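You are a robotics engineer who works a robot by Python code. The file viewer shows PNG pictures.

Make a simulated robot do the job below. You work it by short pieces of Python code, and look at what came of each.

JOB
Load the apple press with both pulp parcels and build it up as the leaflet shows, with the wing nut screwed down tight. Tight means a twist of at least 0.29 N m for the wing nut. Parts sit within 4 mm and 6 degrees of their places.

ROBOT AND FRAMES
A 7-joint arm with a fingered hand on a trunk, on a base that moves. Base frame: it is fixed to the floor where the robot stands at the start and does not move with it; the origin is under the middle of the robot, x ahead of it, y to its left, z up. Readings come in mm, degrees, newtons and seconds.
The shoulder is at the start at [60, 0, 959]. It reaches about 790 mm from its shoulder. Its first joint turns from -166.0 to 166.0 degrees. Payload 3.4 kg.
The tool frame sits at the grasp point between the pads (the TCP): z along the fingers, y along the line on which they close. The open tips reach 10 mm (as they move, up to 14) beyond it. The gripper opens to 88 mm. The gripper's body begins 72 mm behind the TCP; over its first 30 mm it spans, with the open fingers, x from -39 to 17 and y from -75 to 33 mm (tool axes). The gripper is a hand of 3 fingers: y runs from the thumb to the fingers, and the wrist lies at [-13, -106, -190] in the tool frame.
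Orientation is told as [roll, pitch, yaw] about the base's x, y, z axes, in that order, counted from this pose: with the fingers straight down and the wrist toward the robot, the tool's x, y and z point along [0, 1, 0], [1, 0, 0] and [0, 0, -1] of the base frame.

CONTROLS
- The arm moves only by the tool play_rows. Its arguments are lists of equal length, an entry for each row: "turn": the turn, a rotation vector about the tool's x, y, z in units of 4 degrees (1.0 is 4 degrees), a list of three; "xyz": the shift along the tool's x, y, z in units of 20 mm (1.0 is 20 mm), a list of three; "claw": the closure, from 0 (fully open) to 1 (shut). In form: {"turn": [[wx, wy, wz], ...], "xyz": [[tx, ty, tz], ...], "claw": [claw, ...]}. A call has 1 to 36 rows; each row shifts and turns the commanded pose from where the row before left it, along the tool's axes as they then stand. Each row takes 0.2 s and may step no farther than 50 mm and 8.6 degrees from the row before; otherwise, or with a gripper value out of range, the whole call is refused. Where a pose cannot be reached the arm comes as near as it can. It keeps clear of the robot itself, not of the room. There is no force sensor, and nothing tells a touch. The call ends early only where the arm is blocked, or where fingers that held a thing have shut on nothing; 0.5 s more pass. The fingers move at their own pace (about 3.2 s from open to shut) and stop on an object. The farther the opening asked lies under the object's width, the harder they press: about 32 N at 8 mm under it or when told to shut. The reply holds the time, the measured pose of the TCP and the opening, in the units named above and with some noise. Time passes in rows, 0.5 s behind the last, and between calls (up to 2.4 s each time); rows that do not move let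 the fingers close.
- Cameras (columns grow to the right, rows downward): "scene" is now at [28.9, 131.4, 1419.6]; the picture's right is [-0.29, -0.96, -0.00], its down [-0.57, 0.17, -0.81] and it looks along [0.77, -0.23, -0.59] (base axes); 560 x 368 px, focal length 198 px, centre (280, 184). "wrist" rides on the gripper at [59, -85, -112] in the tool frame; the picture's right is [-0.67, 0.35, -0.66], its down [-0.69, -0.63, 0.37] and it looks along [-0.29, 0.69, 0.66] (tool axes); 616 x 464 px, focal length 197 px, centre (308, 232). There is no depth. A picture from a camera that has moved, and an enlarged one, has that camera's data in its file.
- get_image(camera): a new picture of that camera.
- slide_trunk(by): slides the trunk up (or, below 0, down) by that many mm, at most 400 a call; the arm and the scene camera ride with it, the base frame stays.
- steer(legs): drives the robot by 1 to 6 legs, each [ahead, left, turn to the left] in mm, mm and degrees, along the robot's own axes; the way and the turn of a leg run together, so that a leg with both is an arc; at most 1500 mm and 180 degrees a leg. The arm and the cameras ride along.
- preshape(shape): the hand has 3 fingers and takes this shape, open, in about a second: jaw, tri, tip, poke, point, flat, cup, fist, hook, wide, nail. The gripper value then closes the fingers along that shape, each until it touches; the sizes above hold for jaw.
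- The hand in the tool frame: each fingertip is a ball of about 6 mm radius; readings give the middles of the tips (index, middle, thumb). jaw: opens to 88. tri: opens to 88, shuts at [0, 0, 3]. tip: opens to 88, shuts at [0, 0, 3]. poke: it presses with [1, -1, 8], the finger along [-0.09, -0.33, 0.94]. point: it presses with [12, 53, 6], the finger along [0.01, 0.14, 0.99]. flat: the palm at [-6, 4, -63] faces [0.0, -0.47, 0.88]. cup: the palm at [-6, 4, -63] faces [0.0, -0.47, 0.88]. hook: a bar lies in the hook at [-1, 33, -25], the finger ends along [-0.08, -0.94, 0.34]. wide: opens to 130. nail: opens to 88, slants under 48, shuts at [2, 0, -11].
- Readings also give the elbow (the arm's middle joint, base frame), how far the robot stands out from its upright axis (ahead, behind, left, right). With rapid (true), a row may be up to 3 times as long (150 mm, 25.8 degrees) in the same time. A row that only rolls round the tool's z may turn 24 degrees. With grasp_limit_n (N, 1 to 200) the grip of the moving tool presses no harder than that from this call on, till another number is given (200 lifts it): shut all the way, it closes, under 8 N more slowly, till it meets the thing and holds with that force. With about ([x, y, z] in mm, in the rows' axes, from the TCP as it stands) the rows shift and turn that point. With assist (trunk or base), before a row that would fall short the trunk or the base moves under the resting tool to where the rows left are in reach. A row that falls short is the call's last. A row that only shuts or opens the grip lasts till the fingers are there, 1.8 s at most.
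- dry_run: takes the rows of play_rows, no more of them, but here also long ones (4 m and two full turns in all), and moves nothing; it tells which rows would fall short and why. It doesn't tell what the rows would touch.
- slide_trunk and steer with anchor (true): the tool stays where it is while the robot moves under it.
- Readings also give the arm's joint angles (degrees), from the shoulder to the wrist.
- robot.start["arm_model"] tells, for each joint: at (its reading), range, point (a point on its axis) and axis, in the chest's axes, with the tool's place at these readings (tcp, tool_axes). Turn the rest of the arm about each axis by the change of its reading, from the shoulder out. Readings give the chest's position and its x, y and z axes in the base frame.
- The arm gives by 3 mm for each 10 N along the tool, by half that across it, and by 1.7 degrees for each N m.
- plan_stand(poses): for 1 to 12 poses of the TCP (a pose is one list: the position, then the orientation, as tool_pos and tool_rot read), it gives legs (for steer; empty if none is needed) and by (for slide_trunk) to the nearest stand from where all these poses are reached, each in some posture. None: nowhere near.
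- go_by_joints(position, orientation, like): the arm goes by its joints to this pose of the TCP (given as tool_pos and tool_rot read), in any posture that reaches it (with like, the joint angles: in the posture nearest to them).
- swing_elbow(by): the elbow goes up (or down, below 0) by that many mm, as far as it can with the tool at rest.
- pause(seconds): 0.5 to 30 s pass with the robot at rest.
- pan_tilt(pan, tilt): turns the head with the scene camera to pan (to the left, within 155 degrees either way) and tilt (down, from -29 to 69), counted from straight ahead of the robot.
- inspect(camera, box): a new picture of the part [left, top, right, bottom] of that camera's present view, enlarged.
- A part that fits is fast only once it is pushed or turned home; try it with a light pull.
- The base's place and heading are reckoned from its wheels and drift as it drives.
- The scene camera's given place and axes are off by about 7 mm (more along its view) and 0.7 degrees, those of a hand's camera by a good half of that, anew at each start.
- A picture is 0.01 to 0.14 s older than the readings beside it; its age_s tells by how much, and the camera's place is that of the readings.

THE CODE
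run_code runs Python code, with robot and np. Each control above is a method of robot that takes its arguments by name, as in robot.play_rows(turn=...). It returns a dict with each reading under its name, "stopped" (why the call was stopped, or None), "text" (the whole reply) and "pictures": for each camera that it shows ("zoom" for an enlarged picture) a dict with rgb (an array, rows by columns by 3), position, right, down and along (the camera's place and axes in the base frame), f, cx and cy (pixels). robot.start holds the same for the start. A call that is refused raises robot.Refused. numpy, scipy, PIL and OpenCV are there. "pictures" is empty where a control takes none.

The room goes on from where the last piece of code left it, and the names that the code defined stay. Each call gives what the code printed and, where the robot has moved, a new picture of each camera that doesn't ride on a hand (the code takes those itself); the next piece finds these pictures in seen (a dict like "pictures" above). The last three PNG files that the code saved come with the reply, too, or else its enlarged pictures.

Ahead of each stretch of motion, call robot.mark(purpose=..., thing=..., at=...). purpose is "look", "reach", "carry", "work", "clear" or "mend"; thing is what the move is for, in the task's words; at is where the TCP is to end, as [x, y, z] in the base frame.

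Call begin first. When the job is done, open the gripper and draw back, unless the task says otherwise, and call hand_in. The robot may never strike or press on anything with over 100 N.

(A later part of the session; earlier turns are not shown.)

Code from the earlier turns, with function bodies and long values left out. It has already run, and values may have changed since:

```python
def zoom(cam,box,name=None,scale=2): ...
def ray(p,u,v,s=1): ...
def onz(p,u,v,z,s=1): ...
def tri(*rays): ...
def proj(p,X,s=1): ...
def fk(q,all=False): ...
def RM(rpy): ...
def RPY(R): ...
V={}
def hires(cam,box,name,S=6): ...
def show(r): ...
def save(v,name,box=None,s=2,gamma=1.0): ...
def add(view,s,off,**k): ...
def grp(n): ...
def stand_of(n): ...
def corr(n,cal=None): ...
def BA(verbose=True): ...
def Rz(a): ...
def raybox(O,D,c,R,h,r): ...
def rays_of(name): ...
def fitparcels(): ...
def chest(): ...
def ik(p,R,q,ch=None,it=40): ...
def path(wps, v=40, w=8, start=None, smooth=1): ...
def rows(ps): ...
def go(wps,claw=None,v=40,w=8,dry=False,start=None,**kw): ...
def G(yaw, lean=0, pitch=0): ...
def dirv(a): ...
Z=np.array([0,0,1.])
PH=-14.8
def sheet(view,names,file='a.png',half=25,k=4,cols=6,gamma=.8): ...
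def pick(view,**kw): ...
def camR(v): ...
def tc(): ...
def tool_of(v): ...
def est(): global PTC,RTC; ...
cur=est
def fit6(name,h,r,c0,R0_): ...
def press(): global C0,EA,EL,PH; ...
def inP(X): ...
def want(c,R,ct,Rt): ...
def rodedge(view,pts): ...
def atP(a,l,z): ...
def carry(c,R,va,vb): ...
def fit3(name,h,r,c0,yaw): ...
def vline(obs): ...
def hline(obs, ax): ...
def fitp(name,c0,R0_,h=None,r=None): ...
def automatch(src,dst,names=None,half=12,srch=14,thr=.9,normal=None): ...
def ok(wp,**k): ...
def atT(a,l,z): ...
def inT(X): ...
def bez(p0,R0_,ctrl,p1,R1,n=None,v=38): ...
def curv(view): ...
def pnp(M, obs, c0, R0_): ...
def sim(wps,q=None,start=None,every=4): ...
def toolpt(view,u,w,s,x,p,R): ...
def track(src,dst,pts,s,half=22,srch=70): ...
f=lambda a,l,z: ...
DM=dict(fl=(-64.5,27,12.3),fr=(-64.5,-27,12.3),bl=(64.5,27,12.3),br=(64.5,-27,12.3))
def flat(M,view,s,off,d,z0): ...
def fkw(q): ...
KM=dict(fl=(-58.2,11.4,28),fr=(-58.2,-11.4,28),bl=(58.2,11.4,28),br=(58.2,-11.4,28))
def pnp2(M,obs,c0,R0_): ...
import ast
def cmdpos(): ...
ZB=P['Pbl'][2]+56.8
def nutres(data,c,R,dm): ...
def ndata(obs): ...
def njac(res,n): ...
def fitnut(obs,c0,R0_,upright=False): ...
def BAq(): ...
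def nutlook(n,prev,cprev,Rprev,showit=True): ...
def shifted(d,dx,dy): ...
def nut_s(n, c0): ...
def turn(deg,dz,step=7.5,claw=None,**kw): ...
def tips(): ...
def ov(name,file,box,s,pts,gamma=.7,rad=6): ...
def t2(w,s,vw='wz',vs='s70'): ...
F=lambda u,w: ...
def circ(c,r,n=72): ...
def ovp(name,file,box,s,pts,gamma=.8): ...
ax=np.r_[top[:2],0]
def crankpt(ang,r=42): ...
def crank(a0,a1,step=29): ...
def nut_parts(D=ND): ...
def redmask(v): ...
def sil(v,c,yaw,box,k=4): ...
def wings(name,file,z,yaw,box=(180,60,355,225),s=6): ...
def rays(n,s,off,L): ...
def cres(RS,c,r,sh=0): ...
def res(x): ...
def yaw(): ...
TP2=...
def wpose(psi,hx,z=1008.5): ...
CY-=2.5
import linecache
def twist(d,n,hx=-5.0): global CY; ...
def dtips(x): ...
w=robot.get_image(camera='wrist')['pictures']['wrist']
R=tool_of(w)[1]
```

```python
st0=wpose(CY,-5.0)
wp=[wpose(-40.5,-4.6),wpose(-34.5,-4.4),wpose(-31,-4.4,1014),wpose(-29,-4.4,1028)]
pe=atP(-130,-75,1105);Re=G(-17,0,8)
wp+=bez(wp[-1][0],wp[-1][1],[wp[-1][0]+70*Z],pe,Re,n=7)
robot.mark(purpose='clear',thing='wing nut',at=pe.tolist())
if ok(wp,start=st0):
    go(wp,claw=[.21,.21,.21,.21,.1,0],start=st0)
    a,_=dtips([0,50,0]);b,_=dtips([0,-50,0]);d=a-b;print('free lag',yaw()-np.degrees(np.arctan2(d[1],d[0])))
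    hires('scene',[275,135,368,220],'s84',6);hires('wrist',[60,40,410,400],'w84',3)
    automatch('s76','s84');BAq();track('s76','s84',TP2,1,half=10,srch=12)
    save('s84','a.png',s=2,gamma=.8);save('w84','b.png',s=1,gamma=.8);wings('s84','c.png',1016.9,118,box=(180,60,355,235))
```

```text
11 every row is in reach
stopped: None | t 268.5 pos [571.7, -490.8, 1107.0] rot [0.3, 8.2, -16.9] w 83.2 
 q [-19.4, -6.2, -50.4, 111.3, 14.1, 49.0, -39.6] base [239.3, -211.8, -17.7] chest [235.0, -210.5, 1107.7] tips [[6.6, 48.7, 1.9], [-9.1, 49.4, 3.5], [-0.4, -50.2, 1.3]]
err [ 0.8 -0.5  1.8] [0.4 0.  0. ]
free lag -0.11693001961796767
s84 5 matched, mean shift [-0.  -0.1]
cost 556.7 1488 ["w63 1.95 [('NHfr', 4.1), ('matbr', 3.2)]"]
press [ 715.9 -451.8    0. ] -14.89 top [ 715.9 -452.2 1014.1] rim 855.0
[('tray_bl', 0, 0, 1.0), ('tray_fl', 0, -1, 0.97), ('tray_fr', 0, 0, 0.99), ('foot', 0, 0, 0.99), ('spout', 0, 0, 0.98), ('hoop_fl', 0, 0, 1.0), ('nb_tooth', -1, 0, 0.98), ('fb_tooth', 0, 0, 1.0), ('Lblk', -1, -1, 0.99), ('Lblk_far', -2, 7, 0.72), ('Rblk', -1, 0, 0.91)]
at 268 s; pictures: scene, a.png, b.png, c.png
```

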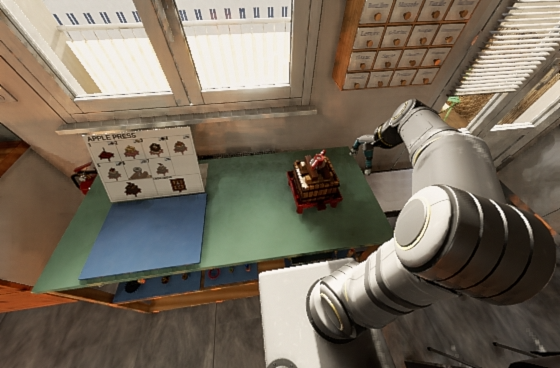

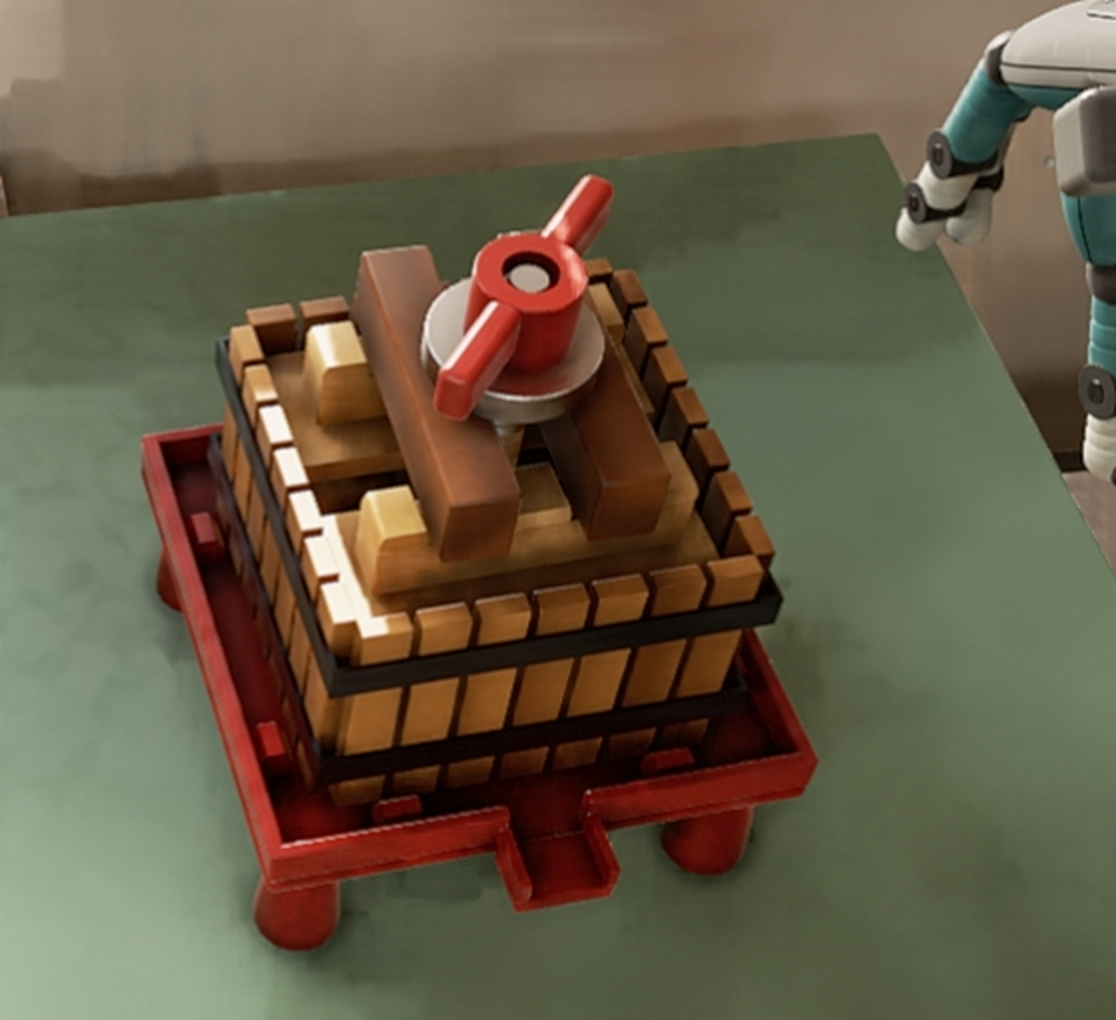

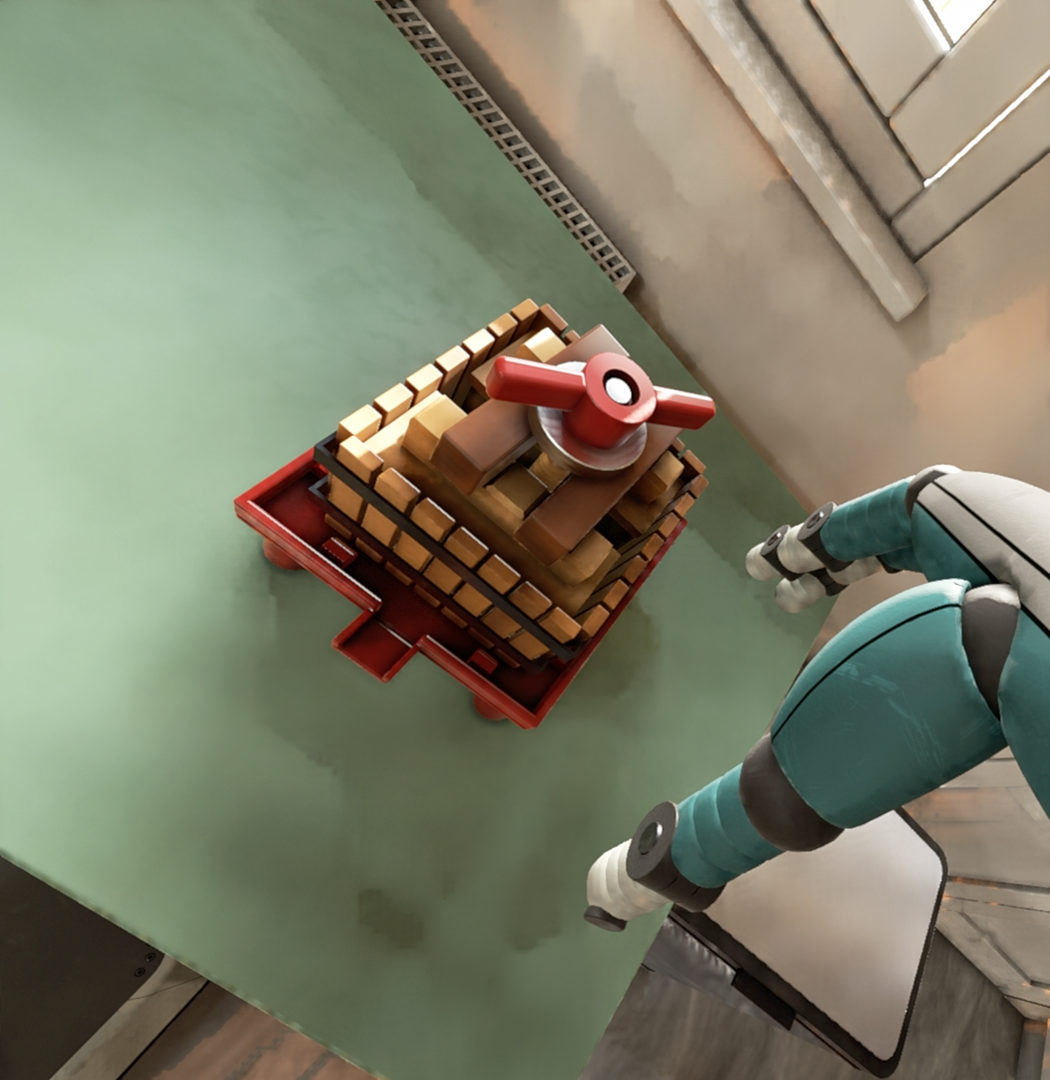

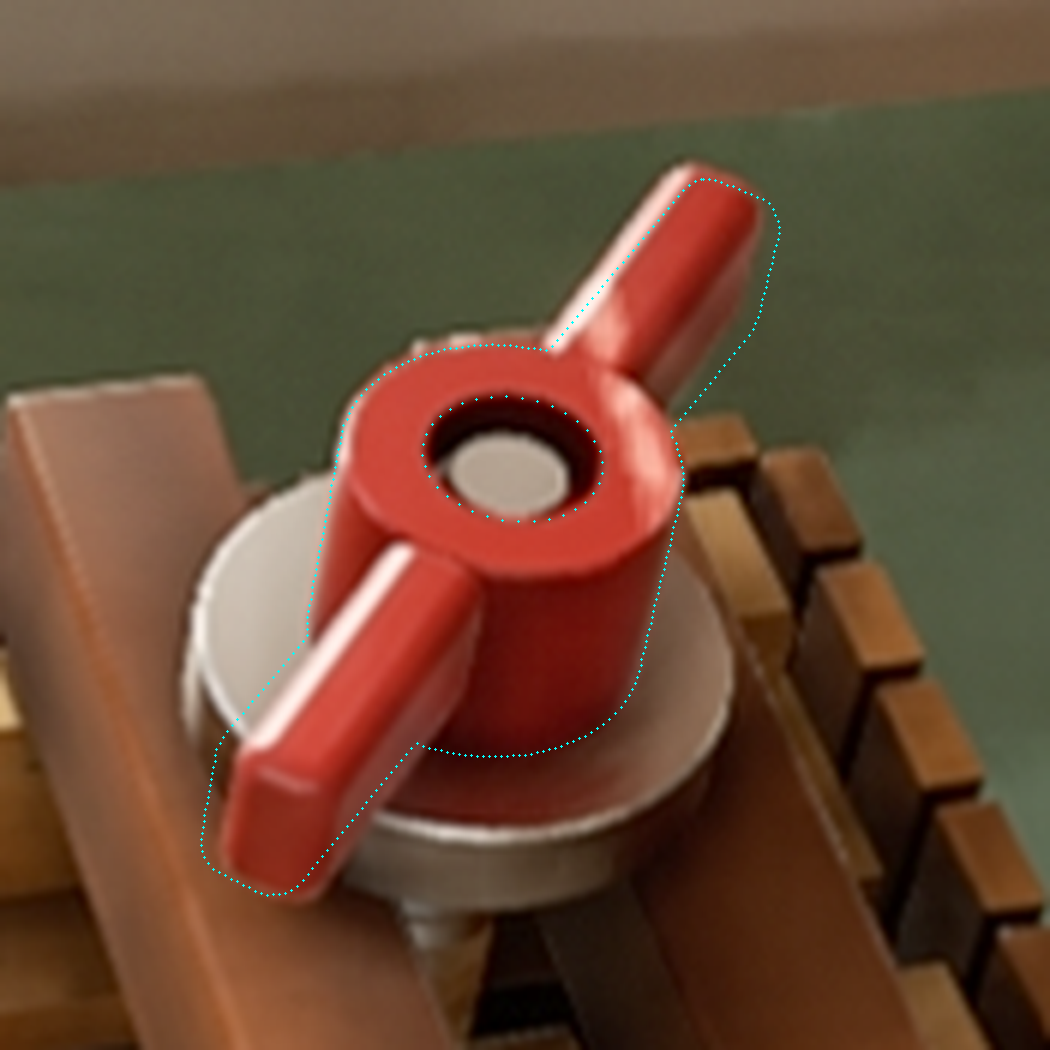

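```python
hires('scene',[275,135,368,220],'s85',6);automatch('s84','s85');BAq()
track('s84','s85',dict(wing1=(227,200),wing2=(297,95)),1,half=10,srch=8)
v=corr('s85');pts=[]
def box_edges(c,yaw_,M,names): 
    Q=[c+Rz(yaw_)@np.array(M[n]) for n in names];return [a+(b-a)*t for a,b in zip(Q,Q[1:]+Q[:1]) for t in np.linspace(0,1,max(3,int(np.linalg.norm(b-a)/3)))]
for a in (-38.3,38.3):
    for t in 'fb': pts+=box_edges(atP(a,0,ZB+1),PH-90,DM,[t+'_fl',t+'_fr',t+'_br',t+'_bl'])
for l in (-24.4,24.4): pts+=box_edges(atP(0,l,949),PH,KM,['fl','fr','br','bl'])
pts+=circ(ax+989*Z,29.1)+box_edges(atP(0,0,925),PH,dict(a=(78,78,0),b=(78,-78,0),c=(-78,-78,0),d=(-78,78,0)),'abcd')
ovp('s85','a.png',(90,70,410,370),3.6,pts)
hires('scene',[78,120,212,206],'s85L',6);save('s85L','b.png',s=1.7)
wings('s85','c.png',1016.9,121,box=(180,60,355,235),s=4)
```

```text
s85 5 matched, mean shift [-0.  -0.1]
cost 558.8 1498 ["w63 1.95 [('NHfr', 4.1), ('matbr', 3.2)]"]
press [ 715.9 -451.8    0. ] -14.89 top [ 715.9 -452.2 1014.1] rim 855.0
[('wing1', 0, 0, 1.0), ('wing2', 0, 0, 1.0)]
at 268 s; pictures: a.png, b.png, c.png
```

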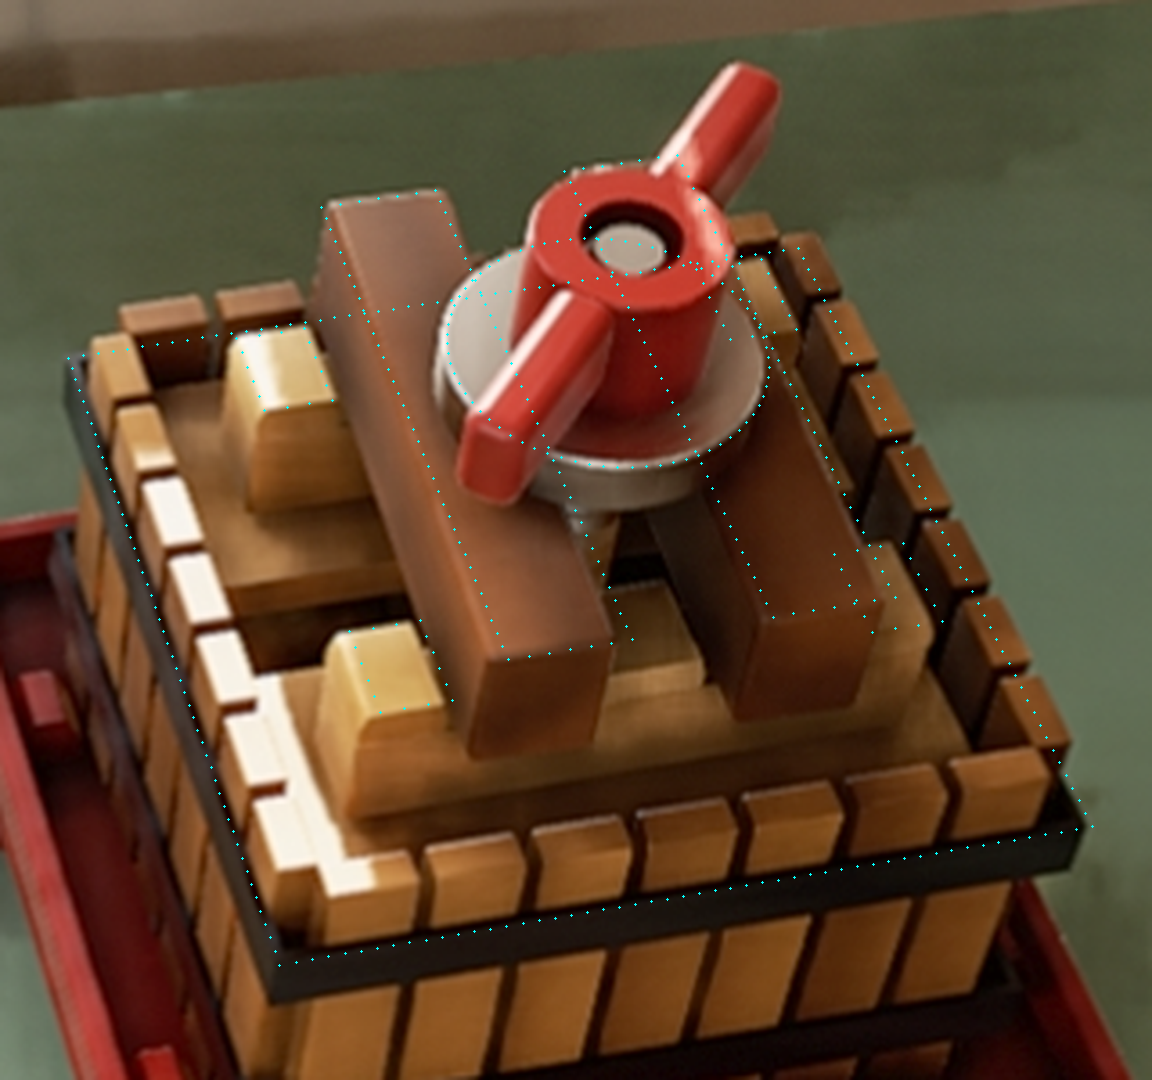

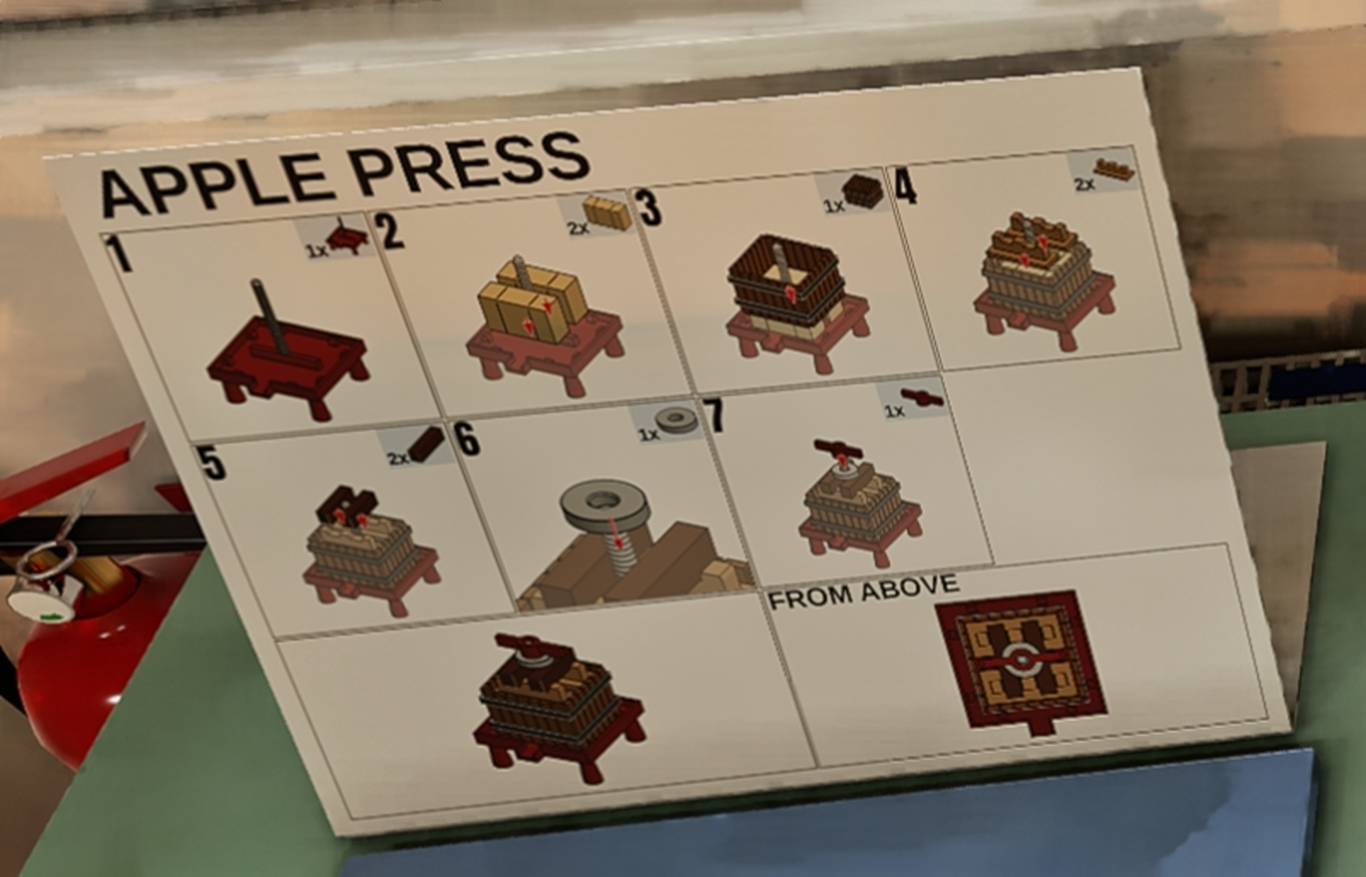

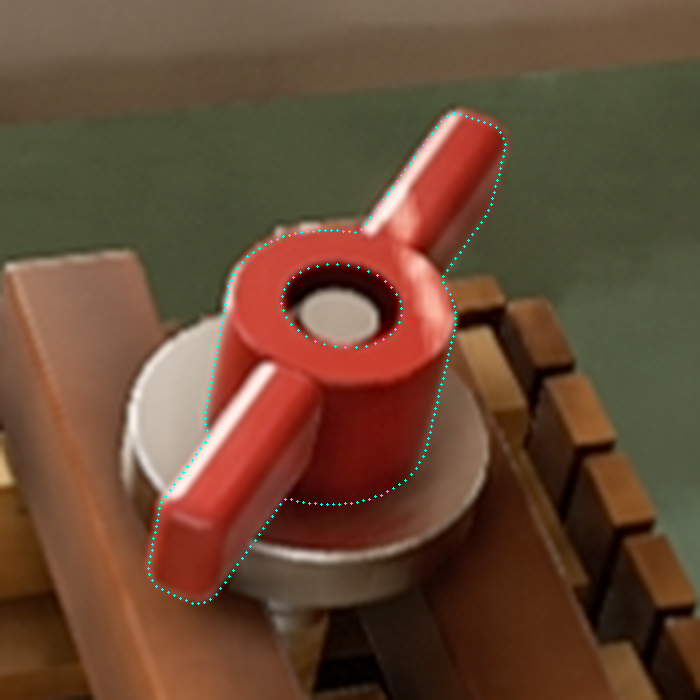

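Request:
hand_in()

```text
Handed in.
```

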